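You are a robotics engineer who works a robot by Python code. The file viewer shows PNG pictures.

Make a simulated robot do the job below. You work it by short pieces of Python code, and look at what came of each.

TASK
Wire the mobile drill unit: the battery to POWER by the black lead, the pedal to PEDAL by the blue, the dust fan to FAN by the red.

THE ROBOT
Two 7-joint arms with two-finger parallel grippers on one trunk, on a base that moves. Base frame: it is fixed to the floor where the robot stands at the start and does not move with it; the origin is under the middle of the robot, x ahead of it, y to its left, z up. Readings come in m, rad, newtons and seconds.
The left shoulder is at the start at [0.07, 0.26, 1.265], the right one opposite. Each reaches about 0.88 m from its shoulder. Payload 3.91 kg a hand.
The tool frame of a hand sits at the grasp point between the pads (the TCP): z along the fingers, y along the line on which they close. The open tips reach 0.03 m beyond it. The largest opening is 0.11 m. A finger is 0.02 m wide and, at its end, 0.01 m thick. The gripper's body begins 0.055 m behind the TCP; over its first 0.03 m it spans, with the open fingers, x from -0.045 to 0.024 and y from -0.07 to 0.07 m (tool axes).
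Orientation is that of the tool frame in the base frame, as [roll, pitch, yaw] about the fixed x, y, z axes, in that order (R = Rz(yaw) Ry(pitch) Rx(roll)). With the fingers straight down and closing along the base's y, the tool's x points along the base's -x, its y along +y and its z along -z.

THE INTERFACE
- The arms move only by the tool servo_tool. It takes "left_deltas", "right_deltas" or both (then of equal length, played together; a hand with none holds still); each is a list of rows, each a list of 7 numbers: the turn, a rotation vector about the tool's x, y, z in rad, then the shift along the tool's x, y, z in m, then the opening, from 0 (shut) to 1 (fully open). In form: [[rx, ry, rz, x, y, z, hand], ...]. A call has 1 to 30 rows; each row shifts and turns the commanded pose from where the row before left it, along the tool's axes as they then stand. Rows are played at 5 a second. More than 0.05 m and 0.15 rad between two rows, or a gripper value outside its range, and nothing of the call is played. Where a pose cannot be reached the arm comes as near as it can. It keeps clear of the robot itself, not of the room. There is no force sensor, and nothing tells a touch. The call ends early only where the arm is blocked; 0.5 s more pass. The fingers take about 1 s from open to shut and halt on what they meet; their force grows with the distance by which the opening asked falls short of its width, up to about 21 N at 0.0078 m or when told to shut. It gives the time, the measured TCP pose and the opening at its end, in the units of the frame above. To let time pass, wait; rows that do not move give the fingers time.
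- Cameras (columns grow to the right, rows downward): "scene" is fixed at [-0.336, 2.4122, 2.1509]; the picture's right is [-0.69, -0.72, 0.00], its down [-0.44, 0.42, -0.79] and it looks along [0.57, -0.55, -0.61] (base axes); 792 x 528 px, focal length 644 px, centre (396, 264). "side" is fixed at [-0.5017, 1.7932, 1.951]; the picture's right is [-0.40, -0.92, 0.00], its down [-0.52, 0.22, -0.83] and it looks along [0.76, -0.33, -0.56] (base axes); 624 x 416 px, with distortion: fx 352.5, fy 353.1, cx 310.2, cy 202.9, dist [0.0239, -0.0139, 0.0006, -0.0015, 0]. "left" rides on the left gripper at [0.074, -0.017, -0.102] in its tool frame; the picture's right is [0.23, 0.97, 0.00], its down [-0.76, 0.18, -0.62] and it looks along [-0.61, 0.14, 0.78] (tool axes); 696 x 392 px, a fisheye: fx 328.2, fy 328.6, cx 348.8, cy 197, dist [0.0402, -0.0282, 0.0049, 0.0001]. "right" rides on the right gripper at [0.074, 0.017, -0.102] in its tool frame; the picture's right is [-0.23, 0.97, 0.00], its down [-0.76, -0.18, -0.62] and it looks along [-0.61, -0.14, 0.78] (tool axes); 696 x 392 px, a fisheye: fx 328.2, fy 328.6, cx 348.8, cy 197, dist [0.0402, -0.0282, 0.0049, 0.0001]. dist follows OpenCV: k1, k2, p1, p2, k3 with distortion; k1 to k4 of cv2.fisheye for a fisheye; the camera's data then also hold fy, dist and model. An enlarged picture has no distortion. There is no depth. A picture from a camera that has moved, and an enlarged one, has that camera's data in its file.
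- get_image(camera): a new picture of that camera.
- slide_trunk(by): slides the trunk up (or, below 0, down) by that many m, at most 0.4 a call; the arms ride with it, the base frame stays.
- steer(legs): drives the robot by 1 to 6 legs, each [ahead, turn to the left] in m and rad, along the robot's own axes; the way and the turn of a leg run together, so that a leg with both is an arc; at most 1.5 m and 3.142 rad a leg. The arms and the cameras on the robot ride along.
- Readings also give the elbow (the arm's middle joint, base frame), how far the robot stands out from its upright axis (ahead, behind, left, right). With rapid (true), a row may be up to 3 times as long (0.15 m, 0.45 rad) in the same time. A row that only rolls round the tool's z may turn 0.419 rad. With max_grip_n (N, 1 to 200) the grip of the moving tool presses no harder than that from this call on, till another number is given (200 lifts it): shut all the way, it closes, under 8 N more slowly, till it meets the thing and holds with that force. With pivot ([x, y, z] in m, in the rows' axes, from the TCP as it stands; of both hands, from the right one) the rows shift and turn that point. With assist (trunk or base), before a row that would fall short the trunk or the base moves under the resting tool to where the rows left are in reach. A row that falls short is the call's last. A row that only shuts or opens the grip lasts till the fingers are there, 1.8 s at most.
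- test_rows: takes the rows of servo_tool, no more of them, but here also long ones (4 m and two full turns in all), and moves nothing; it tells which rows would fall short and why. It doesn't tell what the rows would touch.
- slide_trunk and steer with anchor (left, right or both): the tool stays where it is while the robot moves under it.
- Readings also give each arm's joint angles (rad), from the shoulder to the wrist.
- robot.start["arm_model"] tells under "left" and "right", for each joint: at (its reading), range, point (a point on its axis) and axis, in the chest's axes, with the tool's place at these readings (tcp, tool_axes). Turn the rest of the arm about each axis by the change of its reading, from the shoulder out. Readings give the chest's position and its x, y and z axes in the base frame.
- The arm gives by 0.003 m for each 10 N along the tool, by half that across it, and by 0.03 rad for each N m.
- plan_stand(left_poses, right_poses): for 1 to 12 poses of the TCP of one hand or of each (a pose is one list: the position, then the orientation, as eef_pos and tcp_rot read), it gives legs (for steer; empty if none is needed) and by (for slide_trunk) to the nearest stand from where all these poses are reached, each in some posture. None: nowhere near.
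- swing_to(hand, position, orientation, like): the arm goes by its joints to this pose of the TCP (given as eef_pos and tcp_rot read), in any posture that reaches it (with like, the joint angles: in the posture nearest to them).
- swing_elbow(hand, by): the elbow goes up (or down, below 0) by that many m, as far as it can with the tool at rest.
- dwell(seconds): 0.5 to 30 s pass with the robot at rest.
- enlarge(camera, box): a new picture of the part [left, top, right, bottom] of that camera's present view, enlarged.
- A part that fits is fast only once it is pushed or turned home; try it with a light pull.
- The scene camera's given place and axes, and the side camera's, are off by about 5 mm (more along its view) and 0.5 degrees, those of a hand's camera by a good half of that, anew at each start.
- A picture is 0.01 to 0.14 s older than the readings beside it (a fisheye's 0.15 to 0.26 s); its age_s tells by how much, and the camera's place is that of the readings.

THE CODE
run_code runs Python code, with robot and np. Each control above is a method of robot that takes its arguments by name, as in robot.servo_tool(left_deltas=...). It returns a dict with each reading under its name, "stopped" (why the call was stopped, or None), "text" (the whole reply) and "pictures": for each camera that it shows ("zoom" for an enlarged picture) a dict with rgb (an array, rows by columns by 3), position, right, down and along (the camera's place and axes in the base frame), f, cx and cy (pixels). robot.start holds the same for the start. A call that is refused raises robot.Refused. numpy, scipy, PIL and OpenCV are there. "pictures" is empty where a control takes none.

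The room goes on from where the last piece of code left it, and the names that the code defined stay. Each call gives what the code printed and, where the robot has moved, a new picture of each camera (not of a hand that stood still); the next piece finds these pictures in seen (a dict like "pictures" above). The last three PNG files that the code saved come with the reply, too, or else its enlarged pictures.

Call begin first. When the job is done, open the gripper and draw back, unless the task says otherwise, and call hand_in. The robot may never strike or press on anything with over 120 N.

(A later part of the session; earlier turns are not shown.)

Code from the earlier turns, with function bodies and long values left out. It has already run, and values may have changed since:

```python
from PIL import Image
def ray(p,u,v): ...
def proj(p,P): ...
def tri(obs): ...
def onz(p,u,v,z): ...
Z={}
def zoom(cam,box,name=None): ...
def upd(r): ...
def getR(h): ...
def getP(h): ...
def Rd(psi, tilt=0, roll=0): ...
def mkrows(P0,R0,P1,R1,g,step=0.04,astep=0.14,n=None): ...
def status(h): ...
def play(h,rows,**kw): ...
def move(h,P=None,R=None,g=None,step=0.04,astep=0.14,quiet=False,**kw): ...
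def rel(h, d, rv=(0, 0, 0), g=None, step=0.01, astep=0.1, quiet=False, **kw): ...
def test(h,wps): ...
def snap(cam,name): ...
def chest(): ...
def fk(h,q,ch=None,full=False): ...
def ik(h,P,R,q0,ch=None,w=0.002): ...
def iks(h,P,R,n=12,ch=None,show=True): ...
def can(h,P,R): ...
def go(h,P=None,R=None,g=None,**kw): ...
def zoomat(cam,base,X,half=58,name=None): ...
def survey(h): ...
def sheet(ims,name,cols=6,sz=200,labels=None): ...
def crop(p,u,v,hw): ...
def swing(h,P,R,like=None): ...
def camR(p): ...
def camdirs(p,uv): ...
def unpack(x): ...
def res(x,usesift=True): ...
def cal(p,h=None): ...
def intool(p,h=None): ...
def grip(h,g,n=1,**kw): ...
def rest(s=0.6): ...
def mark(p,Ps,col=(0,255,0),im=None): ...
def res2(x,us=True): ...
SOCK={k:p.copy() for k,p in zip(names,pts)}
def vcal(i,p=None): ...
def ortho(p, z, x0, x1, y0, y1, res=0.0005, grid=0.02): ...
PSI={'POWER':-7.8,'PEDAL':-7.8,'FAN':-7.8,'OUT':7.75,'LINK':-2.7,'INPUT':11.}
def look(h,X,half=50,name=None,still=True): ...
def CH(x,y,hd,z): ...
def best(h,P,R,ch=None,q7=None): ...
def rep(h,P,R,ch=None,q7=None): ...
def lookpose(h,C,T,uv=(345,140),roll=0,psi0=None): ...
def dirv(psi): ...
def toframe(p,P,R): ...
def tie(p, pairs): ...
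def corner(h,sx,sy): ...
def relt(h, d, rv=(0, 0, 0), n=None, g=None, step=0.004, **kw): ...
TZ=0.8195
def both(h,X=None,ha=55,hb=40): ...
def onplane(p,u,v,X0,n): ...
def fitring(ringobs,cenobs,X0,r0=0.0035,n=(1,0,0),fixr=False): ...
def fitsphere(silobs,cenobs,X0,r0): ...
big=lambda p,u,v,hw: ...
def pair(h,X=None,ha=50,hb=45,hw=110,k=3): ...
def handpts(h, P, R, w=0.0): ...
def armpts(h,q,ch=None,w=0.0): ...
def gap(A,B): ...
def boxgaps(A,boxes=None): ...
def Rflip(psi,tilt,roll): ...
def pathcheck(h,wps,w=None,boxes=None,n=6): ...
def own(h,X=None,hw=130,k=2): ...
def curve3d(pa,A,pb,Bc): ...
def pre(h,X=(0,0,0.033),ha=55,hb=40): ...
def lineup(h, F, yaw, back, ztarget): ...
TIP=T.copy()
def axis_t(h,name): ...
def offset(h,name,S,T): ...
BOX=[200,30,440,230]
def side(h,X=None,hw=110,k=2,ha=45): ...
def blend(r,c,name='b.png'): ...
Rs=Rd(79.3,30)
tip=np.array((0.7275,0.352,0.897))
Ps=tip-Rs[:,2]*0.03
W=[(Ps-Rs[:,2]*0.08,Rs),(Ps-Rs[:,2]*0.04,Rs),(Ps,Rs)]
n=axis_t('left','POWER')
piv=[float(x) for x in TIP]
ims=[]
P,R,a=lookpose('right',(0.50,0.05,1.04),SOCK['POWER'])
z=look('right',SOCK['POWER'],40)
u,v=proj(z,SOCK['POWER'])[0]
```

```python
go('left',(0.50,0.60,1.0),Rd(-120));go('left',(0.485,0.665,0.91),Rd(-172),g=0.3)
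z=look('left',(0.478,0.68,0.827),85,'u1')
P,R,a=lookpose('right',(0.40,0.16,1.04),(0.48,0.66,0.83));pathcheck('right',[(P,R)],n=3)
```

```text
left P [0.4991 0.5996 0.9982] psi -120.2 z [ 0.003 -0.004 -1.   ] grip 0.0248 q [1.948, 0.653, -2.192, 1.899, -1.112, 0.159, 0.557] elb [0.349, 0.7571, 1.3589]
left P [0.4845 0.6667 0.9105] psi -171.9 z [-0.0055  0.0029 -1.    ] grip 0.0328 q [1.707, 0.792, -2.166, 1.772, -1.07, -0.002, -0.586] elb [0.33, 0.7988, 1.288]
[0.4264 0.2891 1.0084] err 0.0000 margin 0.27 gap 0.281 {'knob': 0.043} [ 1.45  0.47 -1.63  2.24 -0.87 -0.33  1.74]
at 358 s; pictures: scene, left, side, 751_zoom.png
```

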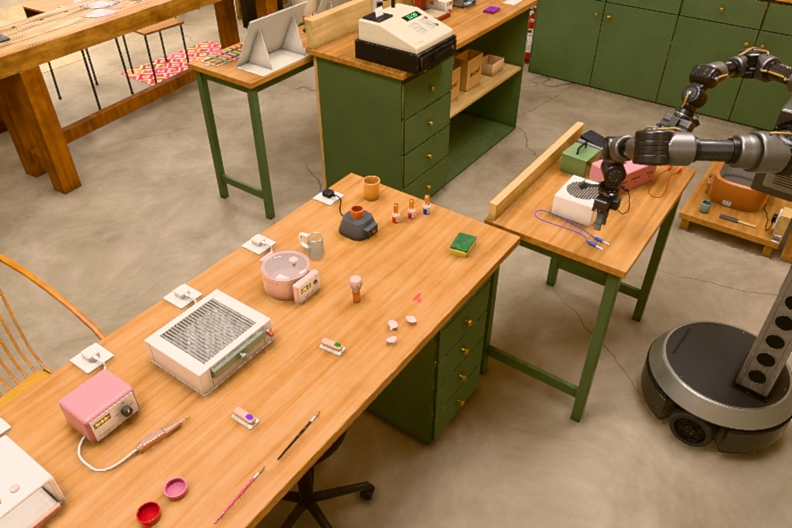

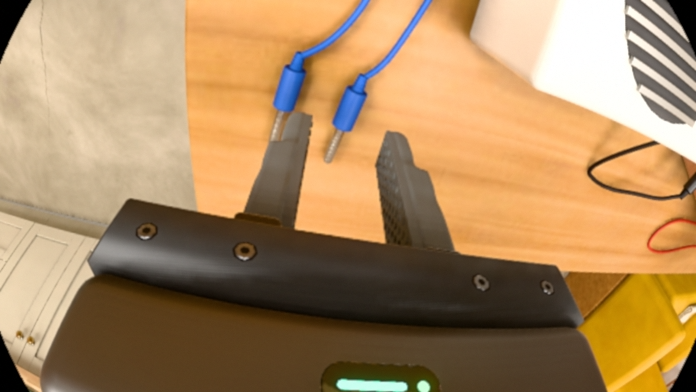

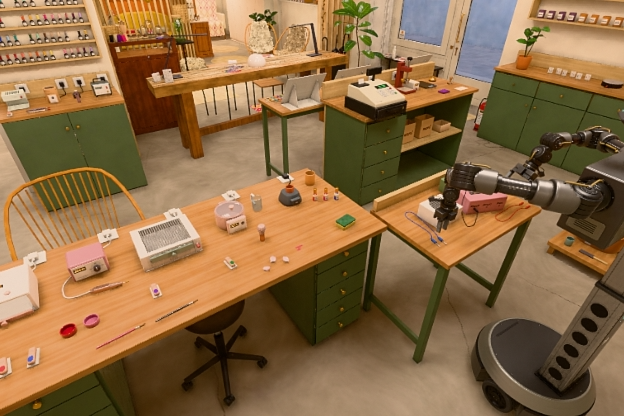

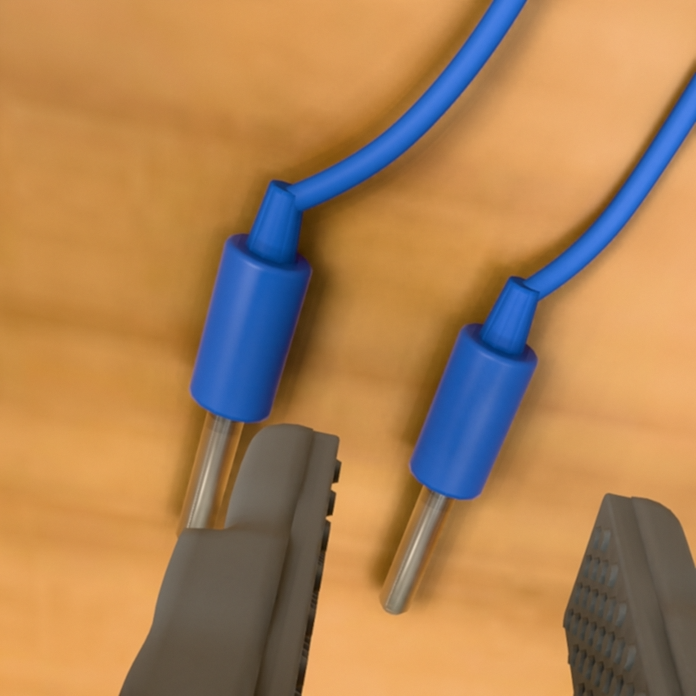

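```python
z=Z['u1'];zc=0.827
F=onz(z,446.5,478,zc);Rr=onz(z,500.5,343,zc);T=onz(z,396,599,zc);psi=np.degrees(np.arctan2(*(T-Rr)[[1,0]]));print(F,Rr,T,psi,np.linalg.norm(F-Rr),np.linalg.norm(F-T),np.linalg.norm(onz(z,410,465,zc)-onz(z,483,490,zc)))
go('right',(0.45,0.2,1.02),R);go('right',P,R)
G=F-dirv(psi)*0.0165;G[2]=0.852
go('left',G+[0,0,0.05],Rd(psi));go('left',G+[0,0,0.014],Rd(psi),step=0.01)
A,B=pre('left',(-0.01,0,0.035),65,35)
```

```text
[0.4671 0.6616 0.827 ] [0.493  0.6619 0.827 ] [0.4401 0.6617 0.827 ] -179.6906937587233 0.02588281390584049 0.027059029641376534 0.01380533107670705
right P [0.451  0.1993 1.0183] psi 88.3 z [ 0.0218  0.6346 -0.7725] grip 0.1093 q [1.396, 0.75, -1.506, 2.292, -0.92, -0.169, 1.567] elb [0.447, -0.2049, 1.2201]
right P [0.4266 0.2898 1.0093] psi 88.2 z [ 0.0192  0.6332 -0.7738] grip 0.1093 q [1.379, 0.463, -1.525, 2.238, -0.96, -0.339, 1.737] elb [0.4897, -0.1053, 1.2041]
left P [0.4836 0.6607 0.9021] psi -179.7 z [ 0.005  -0.0046 -1.    ] grip 0.0328 q [1.691, 0.789, -2.175, 1.778, -1.038, -0.021, -0.714] elb [0.3271, 0.796, 1.2824]
left P [0.484 0.664 0.865] psi -179.7 z [ 0.     -0.0006 -1.    ] grip 0.0328 q [1.597, 0.78, -2.133, 1.717, -1.031, -0.058, -0.756] elb [0.3314, 0.7932, 1.2567]
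corners pred {(-1, -1): array([1065.,  407.]), (-1, 1): array([1030.,  349.]), (1, -1): array([976., 427.]), (1, 1): array([936., 370.])}
at 363 s; pictures: scene, right, left, side, pair.png
```

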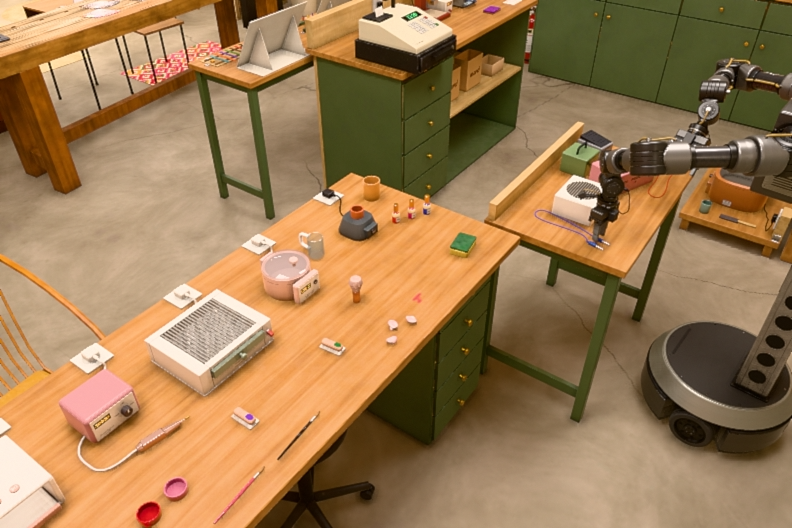

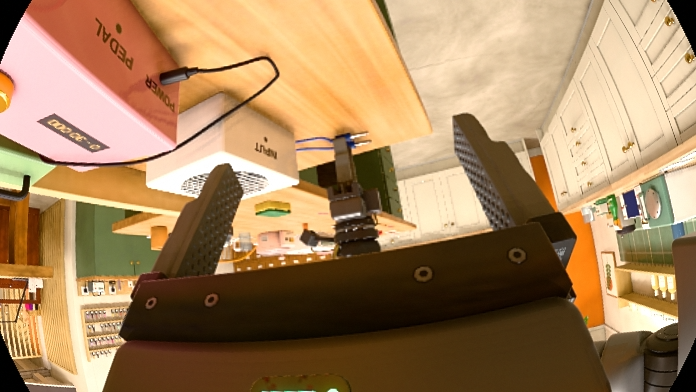

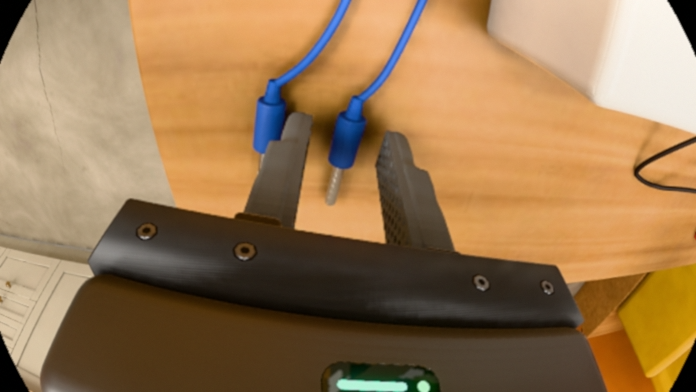

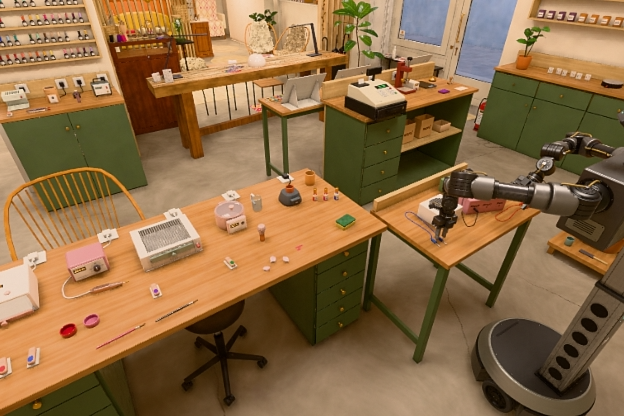

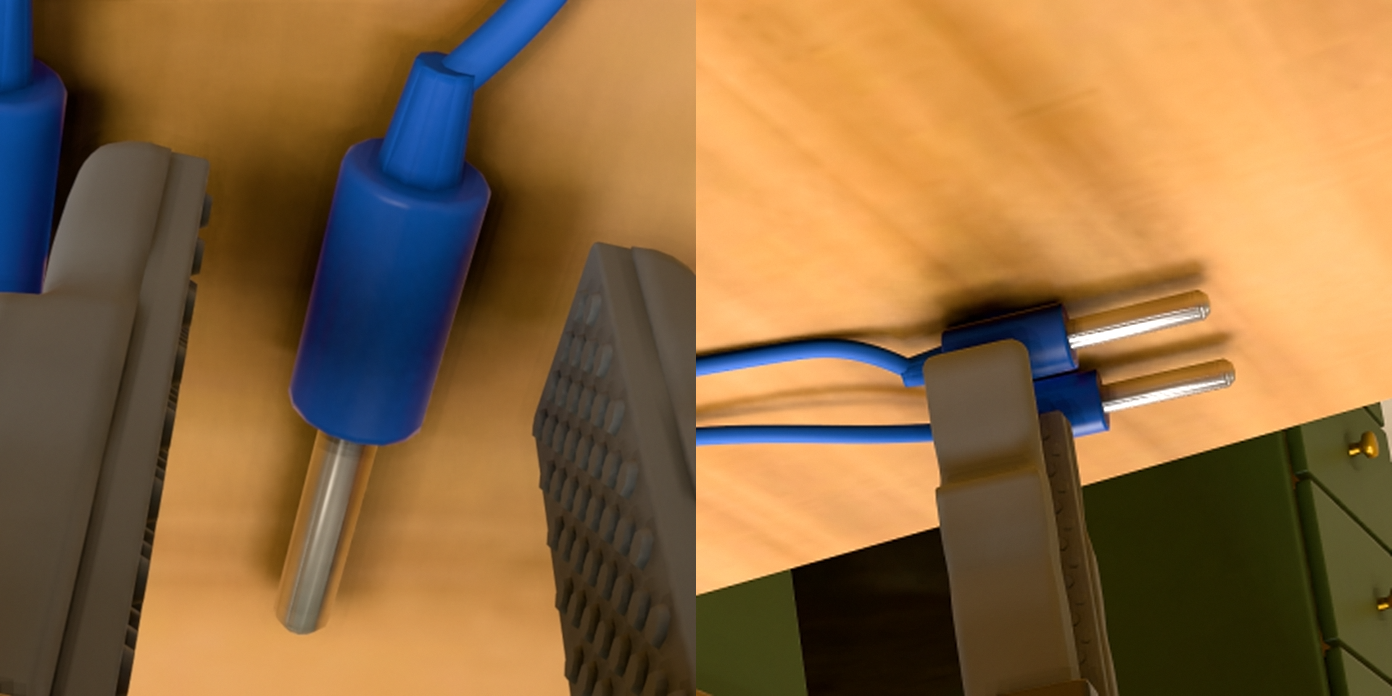

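```python
B2=tie(B,[(corner('left',-1,-1),1061,411)])
T,e=tri([(A,303,608),(B2,1196,305)]);print(T,e)
F,e=tri([(A,357,408),(B2,1068,336)]);print(F,e)
Rr=onz(A,417,172,F[2]);print(Rr,np.linalg.norm(onz(A,290,394,F[2])-onz(A,424,422,F[2])))
yaw=np.arctan2(Rr[1]-T[1],Rr[0]-T[0]);print(np.degrees(yaw))
lineup('left',F,yaw,0.0158,0.0245)
A,B=pre('left',(-0.015,0,0.025),65,35)
```

```text
tie shifts mm [[-0.9, 0.1, 0.6]]
[-0.044   0.0012  0.0387] [0.0002, 0.0002]
[-0.0168  0.0014  0.0381] [0.0002, 0.0002]
[0.009  0.0012 0.0381] 0.013874356055337794
0.0377817710383294
move [-0.001   0.0014  0.0136]
left P [0.4821 0.662  0.8644] psi -179.5 z [ 0.     -0.0006 -1.    ] grip 0.0328 q [1.597, 0.782, -2.133, 1.723, -1.03, -0.061, -0.75] elb [0.3314, 0.7932, 1.2567]
left P [0.4825 0.6621 0.8512] psi -179.5 z [ 0.     -0.0006 -1.    ] grip 0.0328 q [1.567, 0.771, -2.135, 1.698, -1.009, -0.072, -0.764] elb [0.335, 0.7891, 1.2453]
corners pred {(-1, -1): array([1035.,  375.]), (-1, 1): array([1000.,  312.]), (1, -1): array([946., 394.]), (1, 1): array([906., 333.])}
at 366 s; pictures: scene, left, side, pair.png
```

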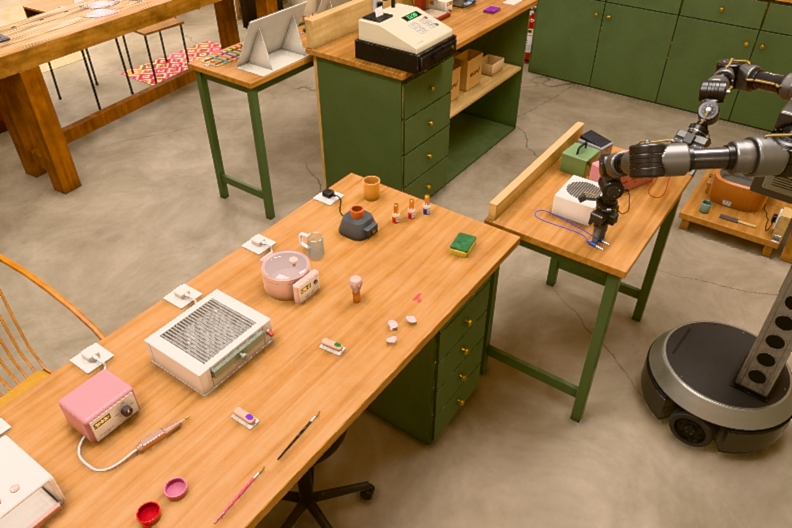

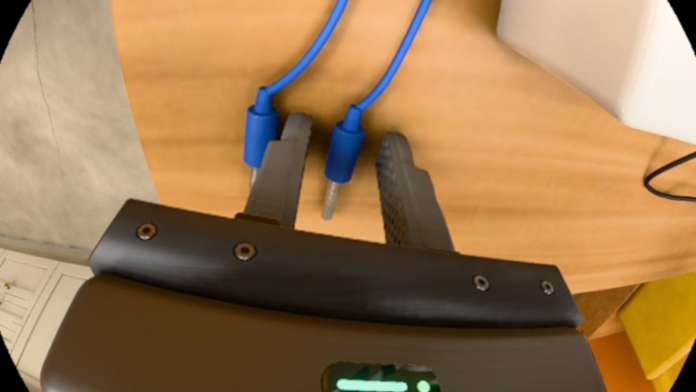

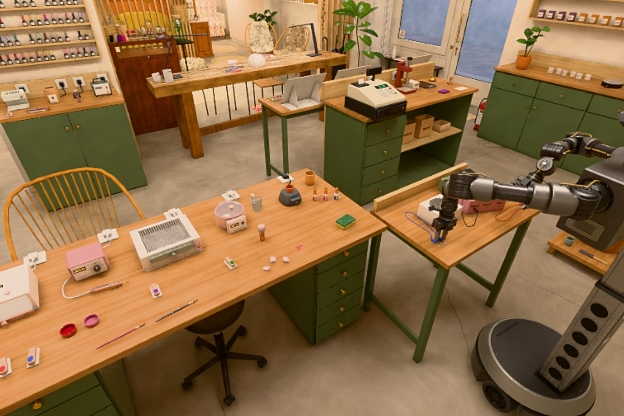

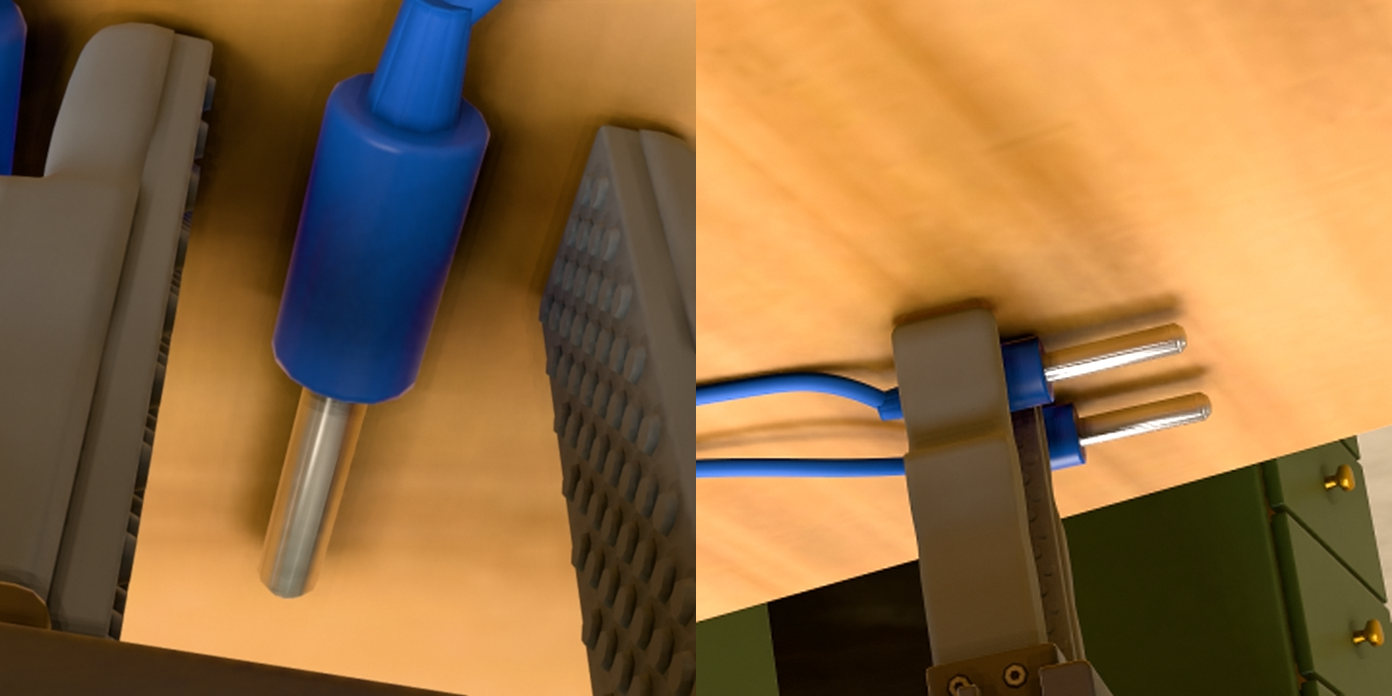

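```python
grip('left',0.17,2);grip('left',0.0,5);status('left')
SOCK['POWER']=np.array([0.5845,0.3515,0.860]);SOCK['PEDAL']=SOCK['POWER']+0.0747*dirv(-101.3);SOCK['FAN']=SOCK['POWER']+0.1495*dirv(-101.3)
PSI['POWER']=PSI['PEDAL']=PSI['FAN']=-11.3
P,R,a=lookpose('right',(0.42,-0.02,1.02),SOCK['PEDAL']+[-0.015,0,0]);go('right',P,R)
go('left',getP('left')+[0,-0.003,0.035],None,step=0.008)
go('left',(0.475,0.60,0.90),Rd(-140),step=0.008,astep=0.07)
rest();z=zoom('scene',[520,150,680,280])
go('left',(0.47,0.50,0.915),Rd(-100),step=0.008,astep=0.07)
rest();z=zoom('scene',[520,150,680,280])
```

```text
left P [0.4828 0.6618 0.8507] psi -179.5 z [ 0.     -0.0006 -1.    ] grip 0.0126 q [1.566, 0.771, -2.135, 1.696, -1.009, -0.072, -0.766] elb [0.335, 0.7891, 1.2453]
right P [0.4779 0.0946 0.9816] psi 73.0 z [ 0.1714  0.5594 -0.811 ] grip 0.1093 q [1.325, 1.016, -1.503, 2.309, -0.915, -0.225, 1.553] elb [0.3778, -0.278, 1.206]
left P [0.4832 0.6579 0.8859] psi -179.5 z [ 0.     -0.0006 -1.    ] grip 0.0126 q [1.641, 0.792, -2.108, 1.765, -1.082, -0.042, -0.723] elb [0.3317, 0.796, 1.2631]
left P [0.4751 0.5996 0.8998] psi -140.1 z [ 0.0019  0.0024 -1.    ] grip 0.0126 q [1.6, 0.723, -1.979, 1.876, -1.192, -0.096, 0.15] elb [0.3501, 0.7747, 1.2555]
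left P [0.4684 0.5009 0.9153] psi -99.7 z [-0.0045  0.0008 -1.    ] grip 0.0126 q [1.602, 0.497, -1.955, 1.941, -1.216, -0.101, 1.141] elb [0.3991, 0.7061, 1.2668]
at 378 s; pictures: scene, right, left, side, 784_zoom.png, 788_zoom.png
```

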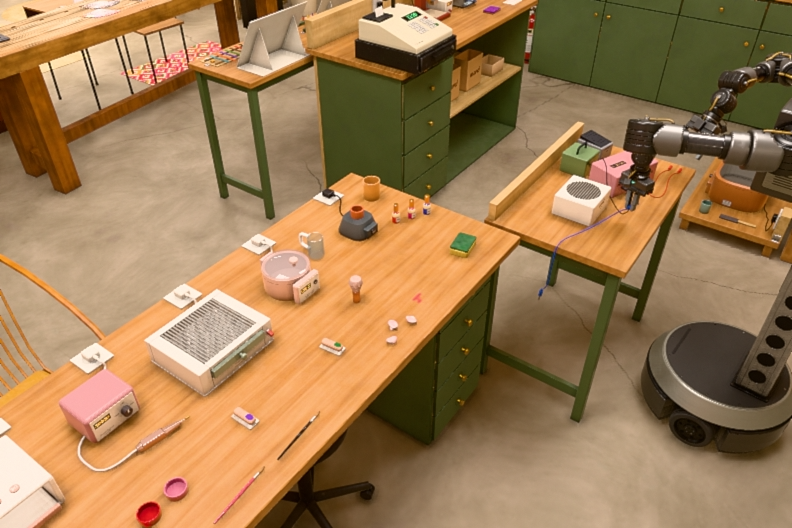

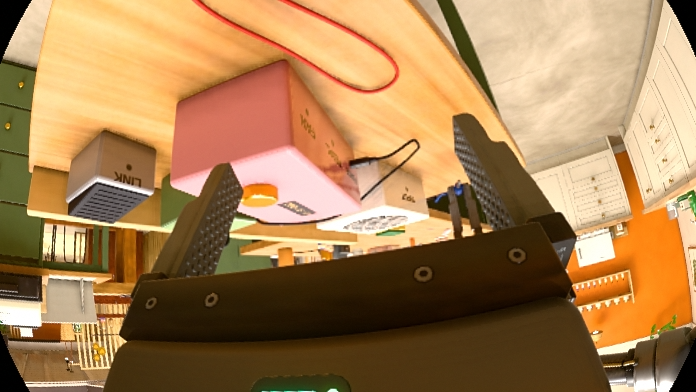

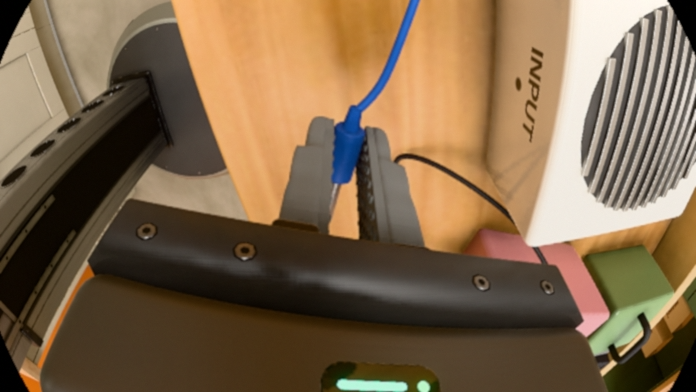

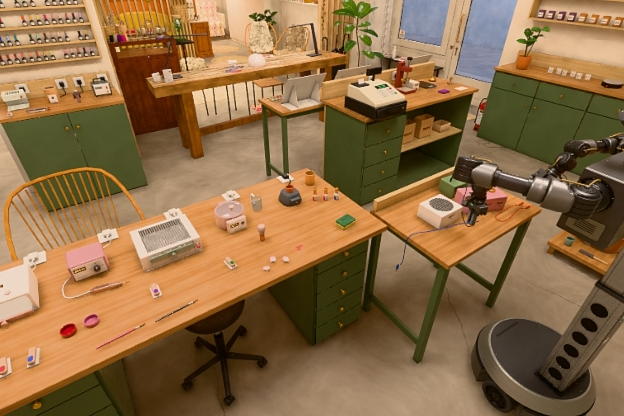

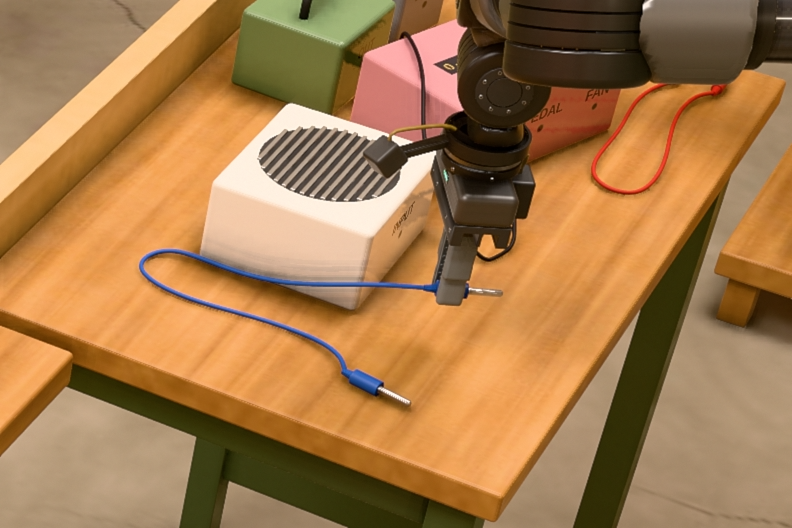

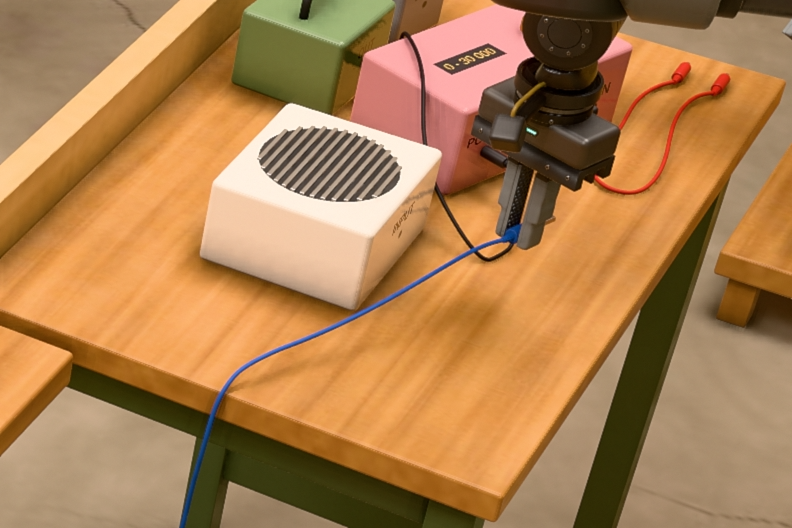

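```python
go('left',(0.465,0.40,0.915),Rd(-70),step=0.008,astep=0.07)
go('left',(0.47,0.32,0.91),Rd(-35),step=0.008,astep=0.07)
rest();z=zoom('scene',[520,150,680,280]);Image.fromarray(z['rgb']).save('a.png')
Pp=SOCK['PEDAL']-dirv(-11.3)*0.068+[0,0,0.0245]
go('left',Pp,Rd(-11.3),step=0.008,astep=0.07)
rest();z=zoom('scene',[520,150,680,280]);Image.fromarray(z['rgb']).save('b.png')
A,B=pre('left',(-0.03,0,0.025),60,55)
```

```text
left P [0.4654 0.399  0.9149] psi -70.2 z [-0.0008 -0.0024 -1.    ] grip 0.0126 q [1.562, 0.243, -1.916, 1.874, -1.239, -0.108, 1.855] elb [0.4384, 0.621, 1.2592]
left P [0.4702 0.3196 0.9095] psi -34.8 z [ 0.0016  0.0057 -1.    ] grip 0.0126 q [1.546, 0.037, -1.885, 1.726, -1.267, -0.073, 2.541] elb [0.4489, 0.5397, 1.2488]
left P [0.504  0.2919 0.8849] psi -11.3 z [-0.0005 -0.0025 -1.    ] grip 0.0126 q [1.529, -0.054, -1.916, 1.506, -1.223, -0.021, 2.831] elb [0.4509, 0.5055, 1.233]
corners pred {(-1, -1): array([1136.,  299.]), (-1, 1): array([1151.,  335.]), (1, -1): array([1246.,  270.]), (1, 1): array([1257.,  308.])}
at 390 s; pictures: scene, left, side, a.png, b.png, pair.png
```

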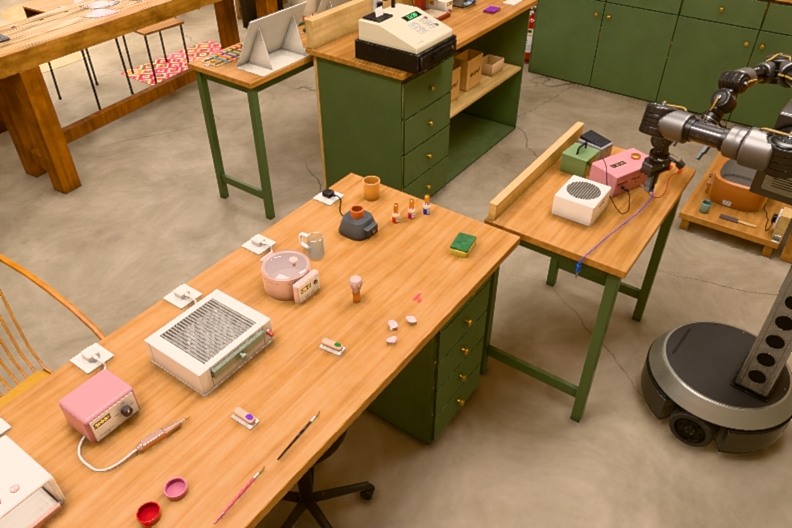

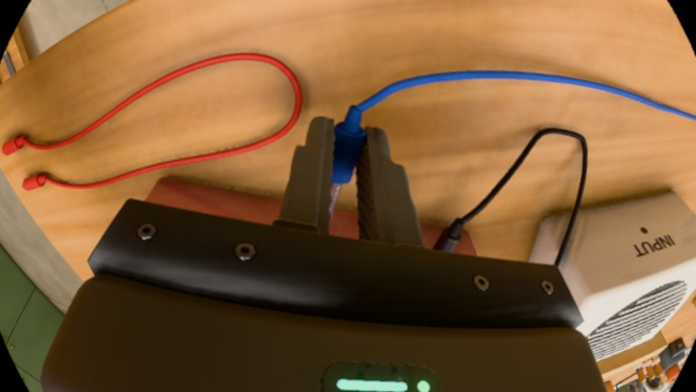

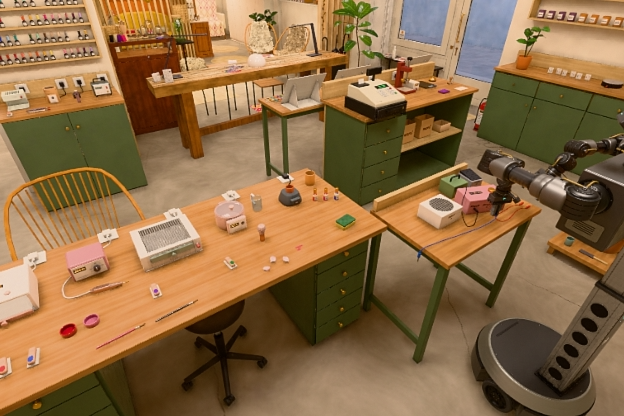

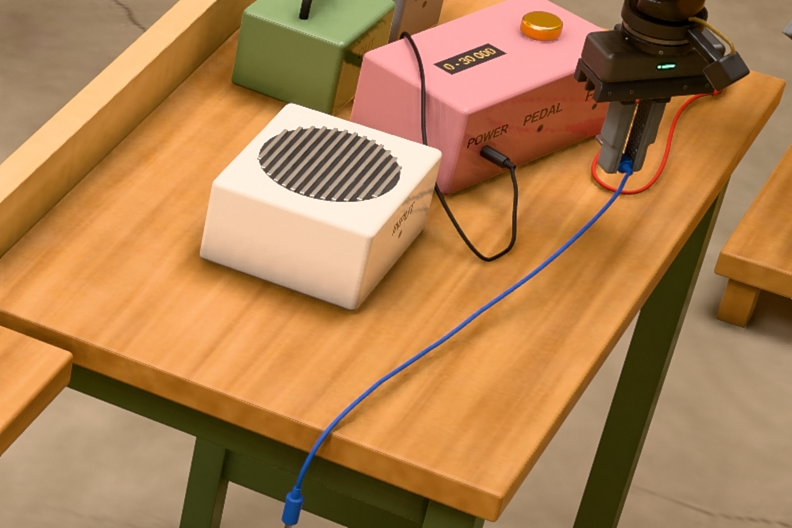

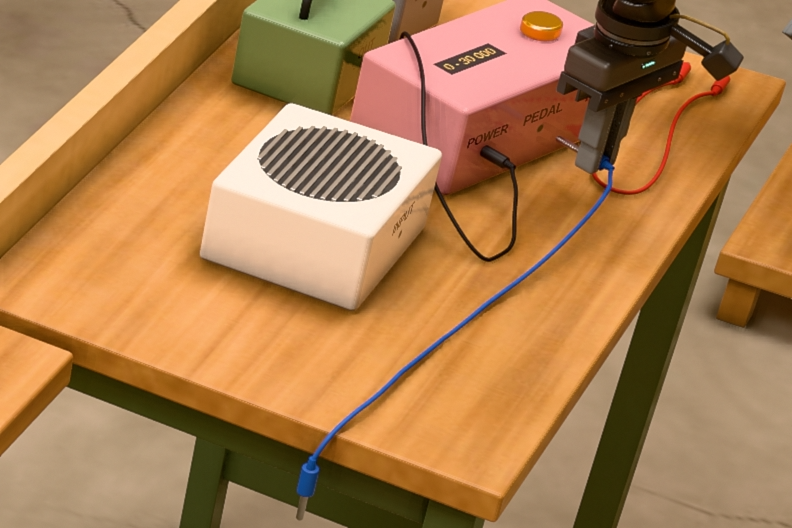

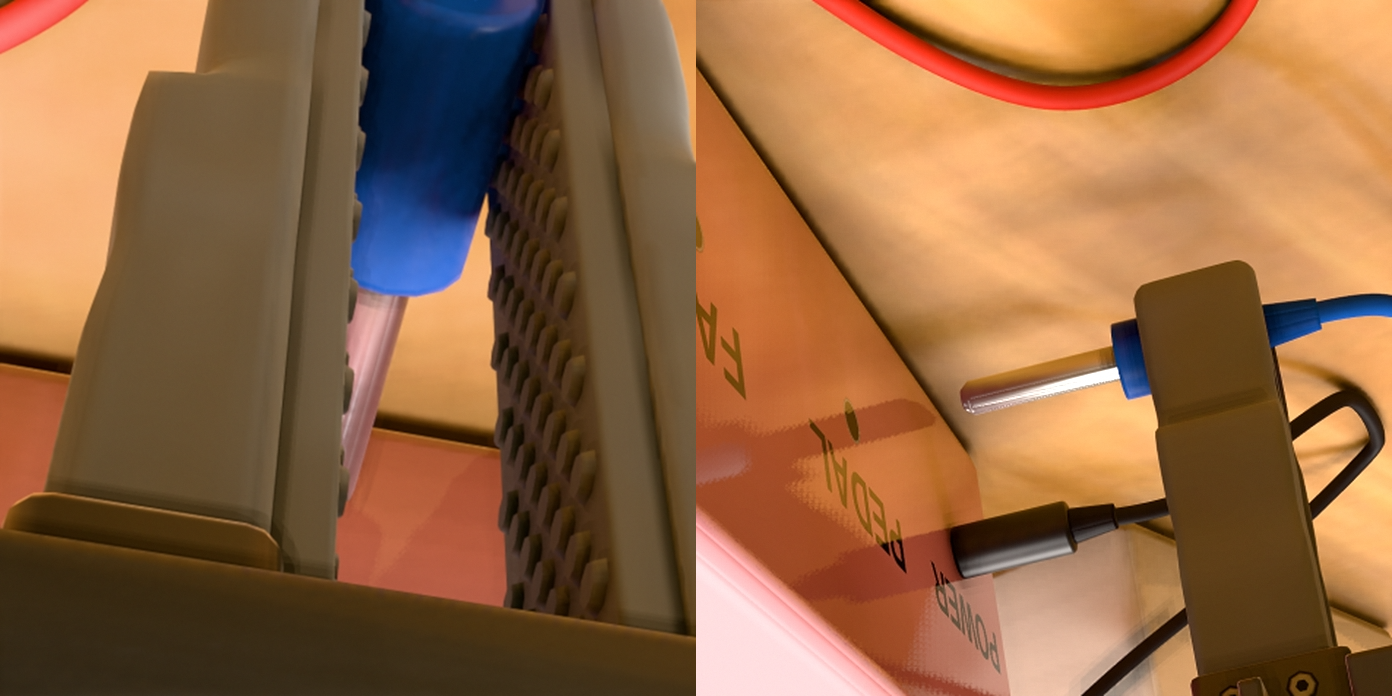

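```python
TIP=np.array([-0.0432,0,0.0248])
B2=tie(B,[(TIP,978,397)])
T,e=fitsphere([(A,361,470),(A,350,494)],[(B2,978,397)],TIP,0.003175);print(T,e)
e=onplane(B2,1319,314,(0,0,0),(0,1,0));print('relief',e,np.degrees(np.arctan2(e[2]-TIP[2],e[0]-TIP[0])))
F=onplane(B2,1122,360,(0,0,0),(0,1,0));print('front',F)
print('pin edge',[onz(A,u,v,0.0248)[:2] for u,v in((407,297),(361,470))],'body edge',[onz(A,u,v,0.0248)[:2] for u,v in((462,270),(535,30))])
S=onplane(B2,852,420,(0,0,0),(0,1,0));print(S,getR('left').T@(SOCK['PEDAL']-getP('left')))
# heading of the drill from its bottom edge
zb=Z['b'];e1,e2=onz(zb,4,68,TZ),onz(zb,270,447,TZ);print('drill psi',np.degrees(np.arctan2(*(e2-e1)[[1,0]]))-90)
za=Z['a'];e1,e2=onz(za,2,362,TZ),onz(za,498,448,TZ);print('drill psi',np.degrees(np.arctan2(*(e2-e1)[[1,0]]))-90)
relt('left',S-TIP+[0.0075,0,0],step=0.005)
A,B=pair('left',TIP+[-0.003,0,0])
```

```text
tie shifts mm [[-0.9, -1.0, 1.8]]
[-0.0431 -0.0003  0.0247] [ 0.11 -0.15  0.08 -0.02  0.07  0.   -0.01 -0.  ]
relief [0.0196 0.     0.0241] -0.6050826864029862
front [-0.016   0.      0.0249]
pin edge [array([-0.0215,  0.0027]), array([-0.0421,  0.0028])] body edge [array([-0.0177,  0.0067]), array([0.006 , 0.0069])]
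[-0.0676  0.      0.0266] [-0.0674 -0.0005  0.0249]
drill psi -11.425373028023145
drill psi -11.617575476390428
left P [0.52   0.2885 0.8851] psi -11.3 z [ 0.0015 -0.0029 -1.    ] grip 0.0126 q [1.529, -0.077, -1.923, 1.419, -1.218, 0.009, 2.772] elb [0.4532, 0.4991, 1.231]
at 392 s; pictures: scene, left, side, pair.png
```

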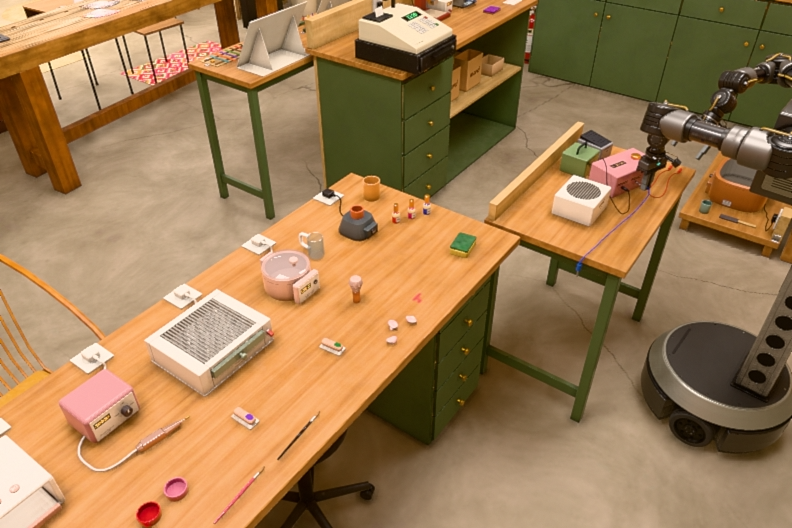

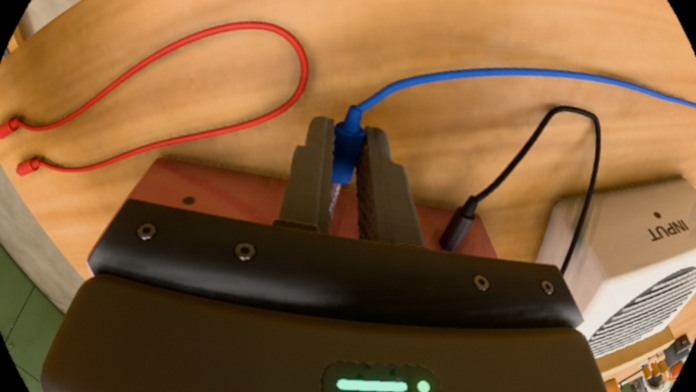

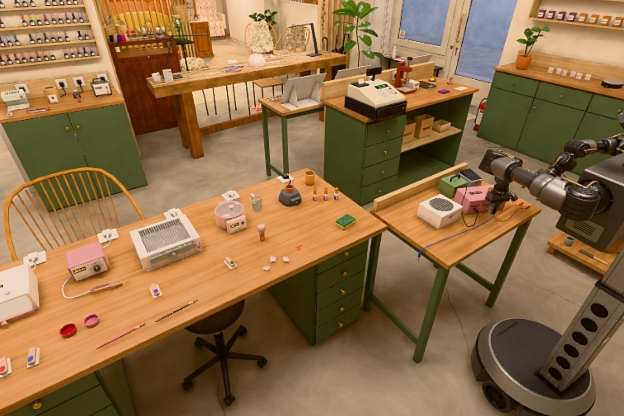

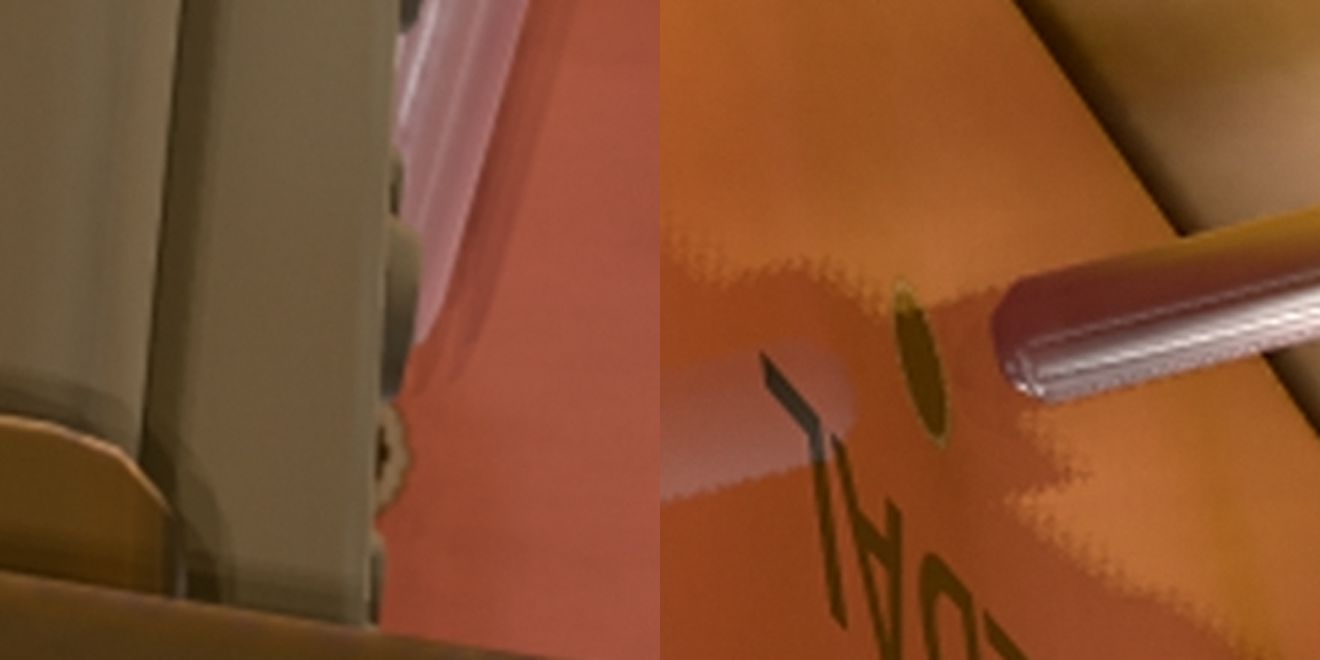

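```python
PSI['POWER']=PSI['PEDAL']=PSI['FAN']=-11.45
n=axis_t('left','PEDAL')
B2=tie(B,[(TIP,1050,337)])
S,e=fitring([(A,399,455),(A,389,415),(A,386,495),(B2,902,286),(B2,940,441)],[(B2,920,363)],TIP+[-0.007,0,0],r0=0.004,n=n);print(S,e)
T,e=fitsphere([(A,446,290),(A,432,328)],[(B2,1050,337)],TIP,0.003175);print(T,e)
T[1]=-0.0004
n,ax,lat=offset('left','PEDAL',S,T)
relt('left',lat+n*(ax-0.0048),(0,np.radians(-0.5),0),n=3,pivot=[float(x) for x in TIP])
A,B=pair('left',TIP+[-0.003,0,0])
```

```text
tie shifts mm [[0.1, -0.4, 0.9]]
[-0.0497 -0.0014  0.0245  0.0039] [ 0.01 -0.1   0.12 -0.02 -0.01 -0.05  0.01 -0.05 -0.01]
[-0.0431 -0.0005  0.0245] [-0.08  0.09 -0.02  0.   -0.02  0.   -0.01 -0.01]
axial 6.6 mm, lateral [ 0.   -0.99 -0.1 ]
left P [0.5215 0.2876 0.8841] psi -11.4 z [ 0.0067 -0.0071 -1.    ] grip 0.0126 q [1.527, -0.073, -1.923, 1.422, -1.211, 0.0, 2.772] elb [0.4493, 0.5, 1.2311]
at 394 s; pictures: scene, side, pair.png
```

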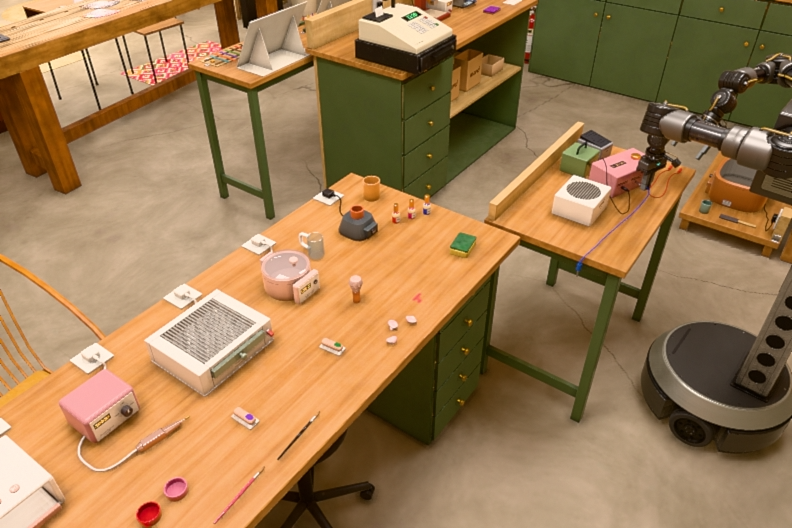

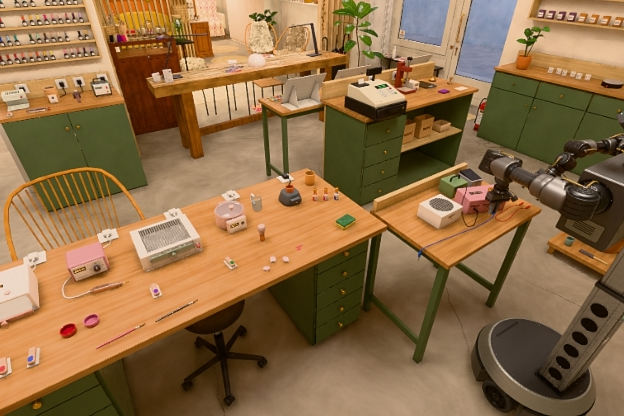

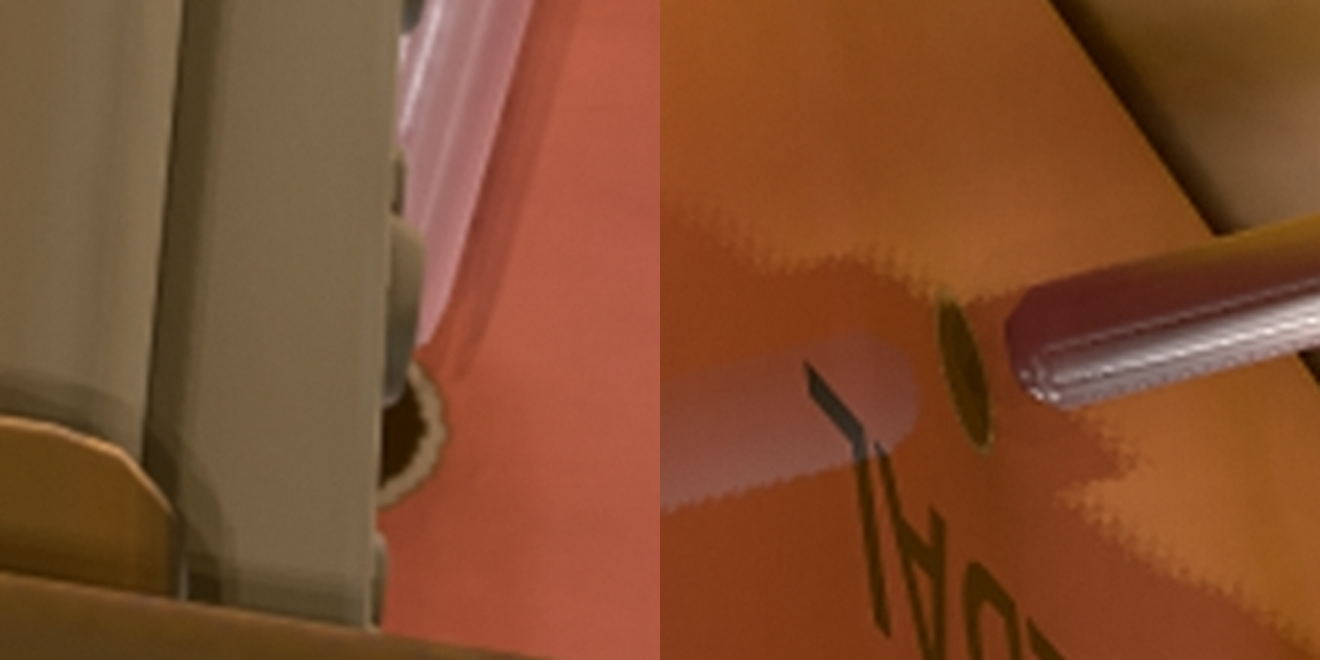

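```python
n=axis_t('left','PEDAL')
B2=tie(B,[(TIP,1063,344)])
S,e=fitring([(A,435,430),(A,420,378),(A,418,470),(A,390,497),(B2,945,294),(B2,985,449)],[(B2,965,372)],TIP+[-0.007,0,0],r0=0.004,n=n);print(S,e)
T,e=fitsphere([(A,448,290),(A,434,330)],[(B2,1063,344)],TIP,0.003175);print(T,e)
n,ax,lat=offset('left','PEDAL',S,T)
ref=zoom('right',BOX)
relt('left',lat+n*0.001,n=2)
relt('left',n*0.007,n=5)
A,B=pair('left',TIP+[0.003,0,0]);blend(ref,zoom('right',BOX))
```

```text
tie shifts mm [[-0.4, -0.7, 1.3]]
[-0.0483 -0.0008  0.0242  0.004 ] [-0.01 -0.15  0.06  0.21 -0.01 -0.1  -0.15  0.   -0.08  0.  ]
[-0.0431 -0.0005  0.0245] [-0.09  0.11 -0.03  0.01 -0.03  0.   -0.01 -0.01]
axial 5.2 mm, lateral [-0.   -0.32 -0.35]
left P [0.5217 0.2875 0.8822] psi -11.4 z [ 0.0067 -0.0071 -1.    ] grip 0.0126 q [1.525, -0.077, -1.923, 1.415, -1.211, 0.003, 2.768] elb [0.45, 0.4985, 1.2298]
left P [0.5293 0.2858 0.883 ] psi -11.4 z [ 0.0067 -0.0071 -1.    ] grip 0.0126 q [1.527, -0.086, -1.925, 1.379, -1.21, 0.017, 2.745] elb [0.4499, 0.4952, 1.229]
at 396 s; pictures: scene, left, side, pair.png, b.png
```

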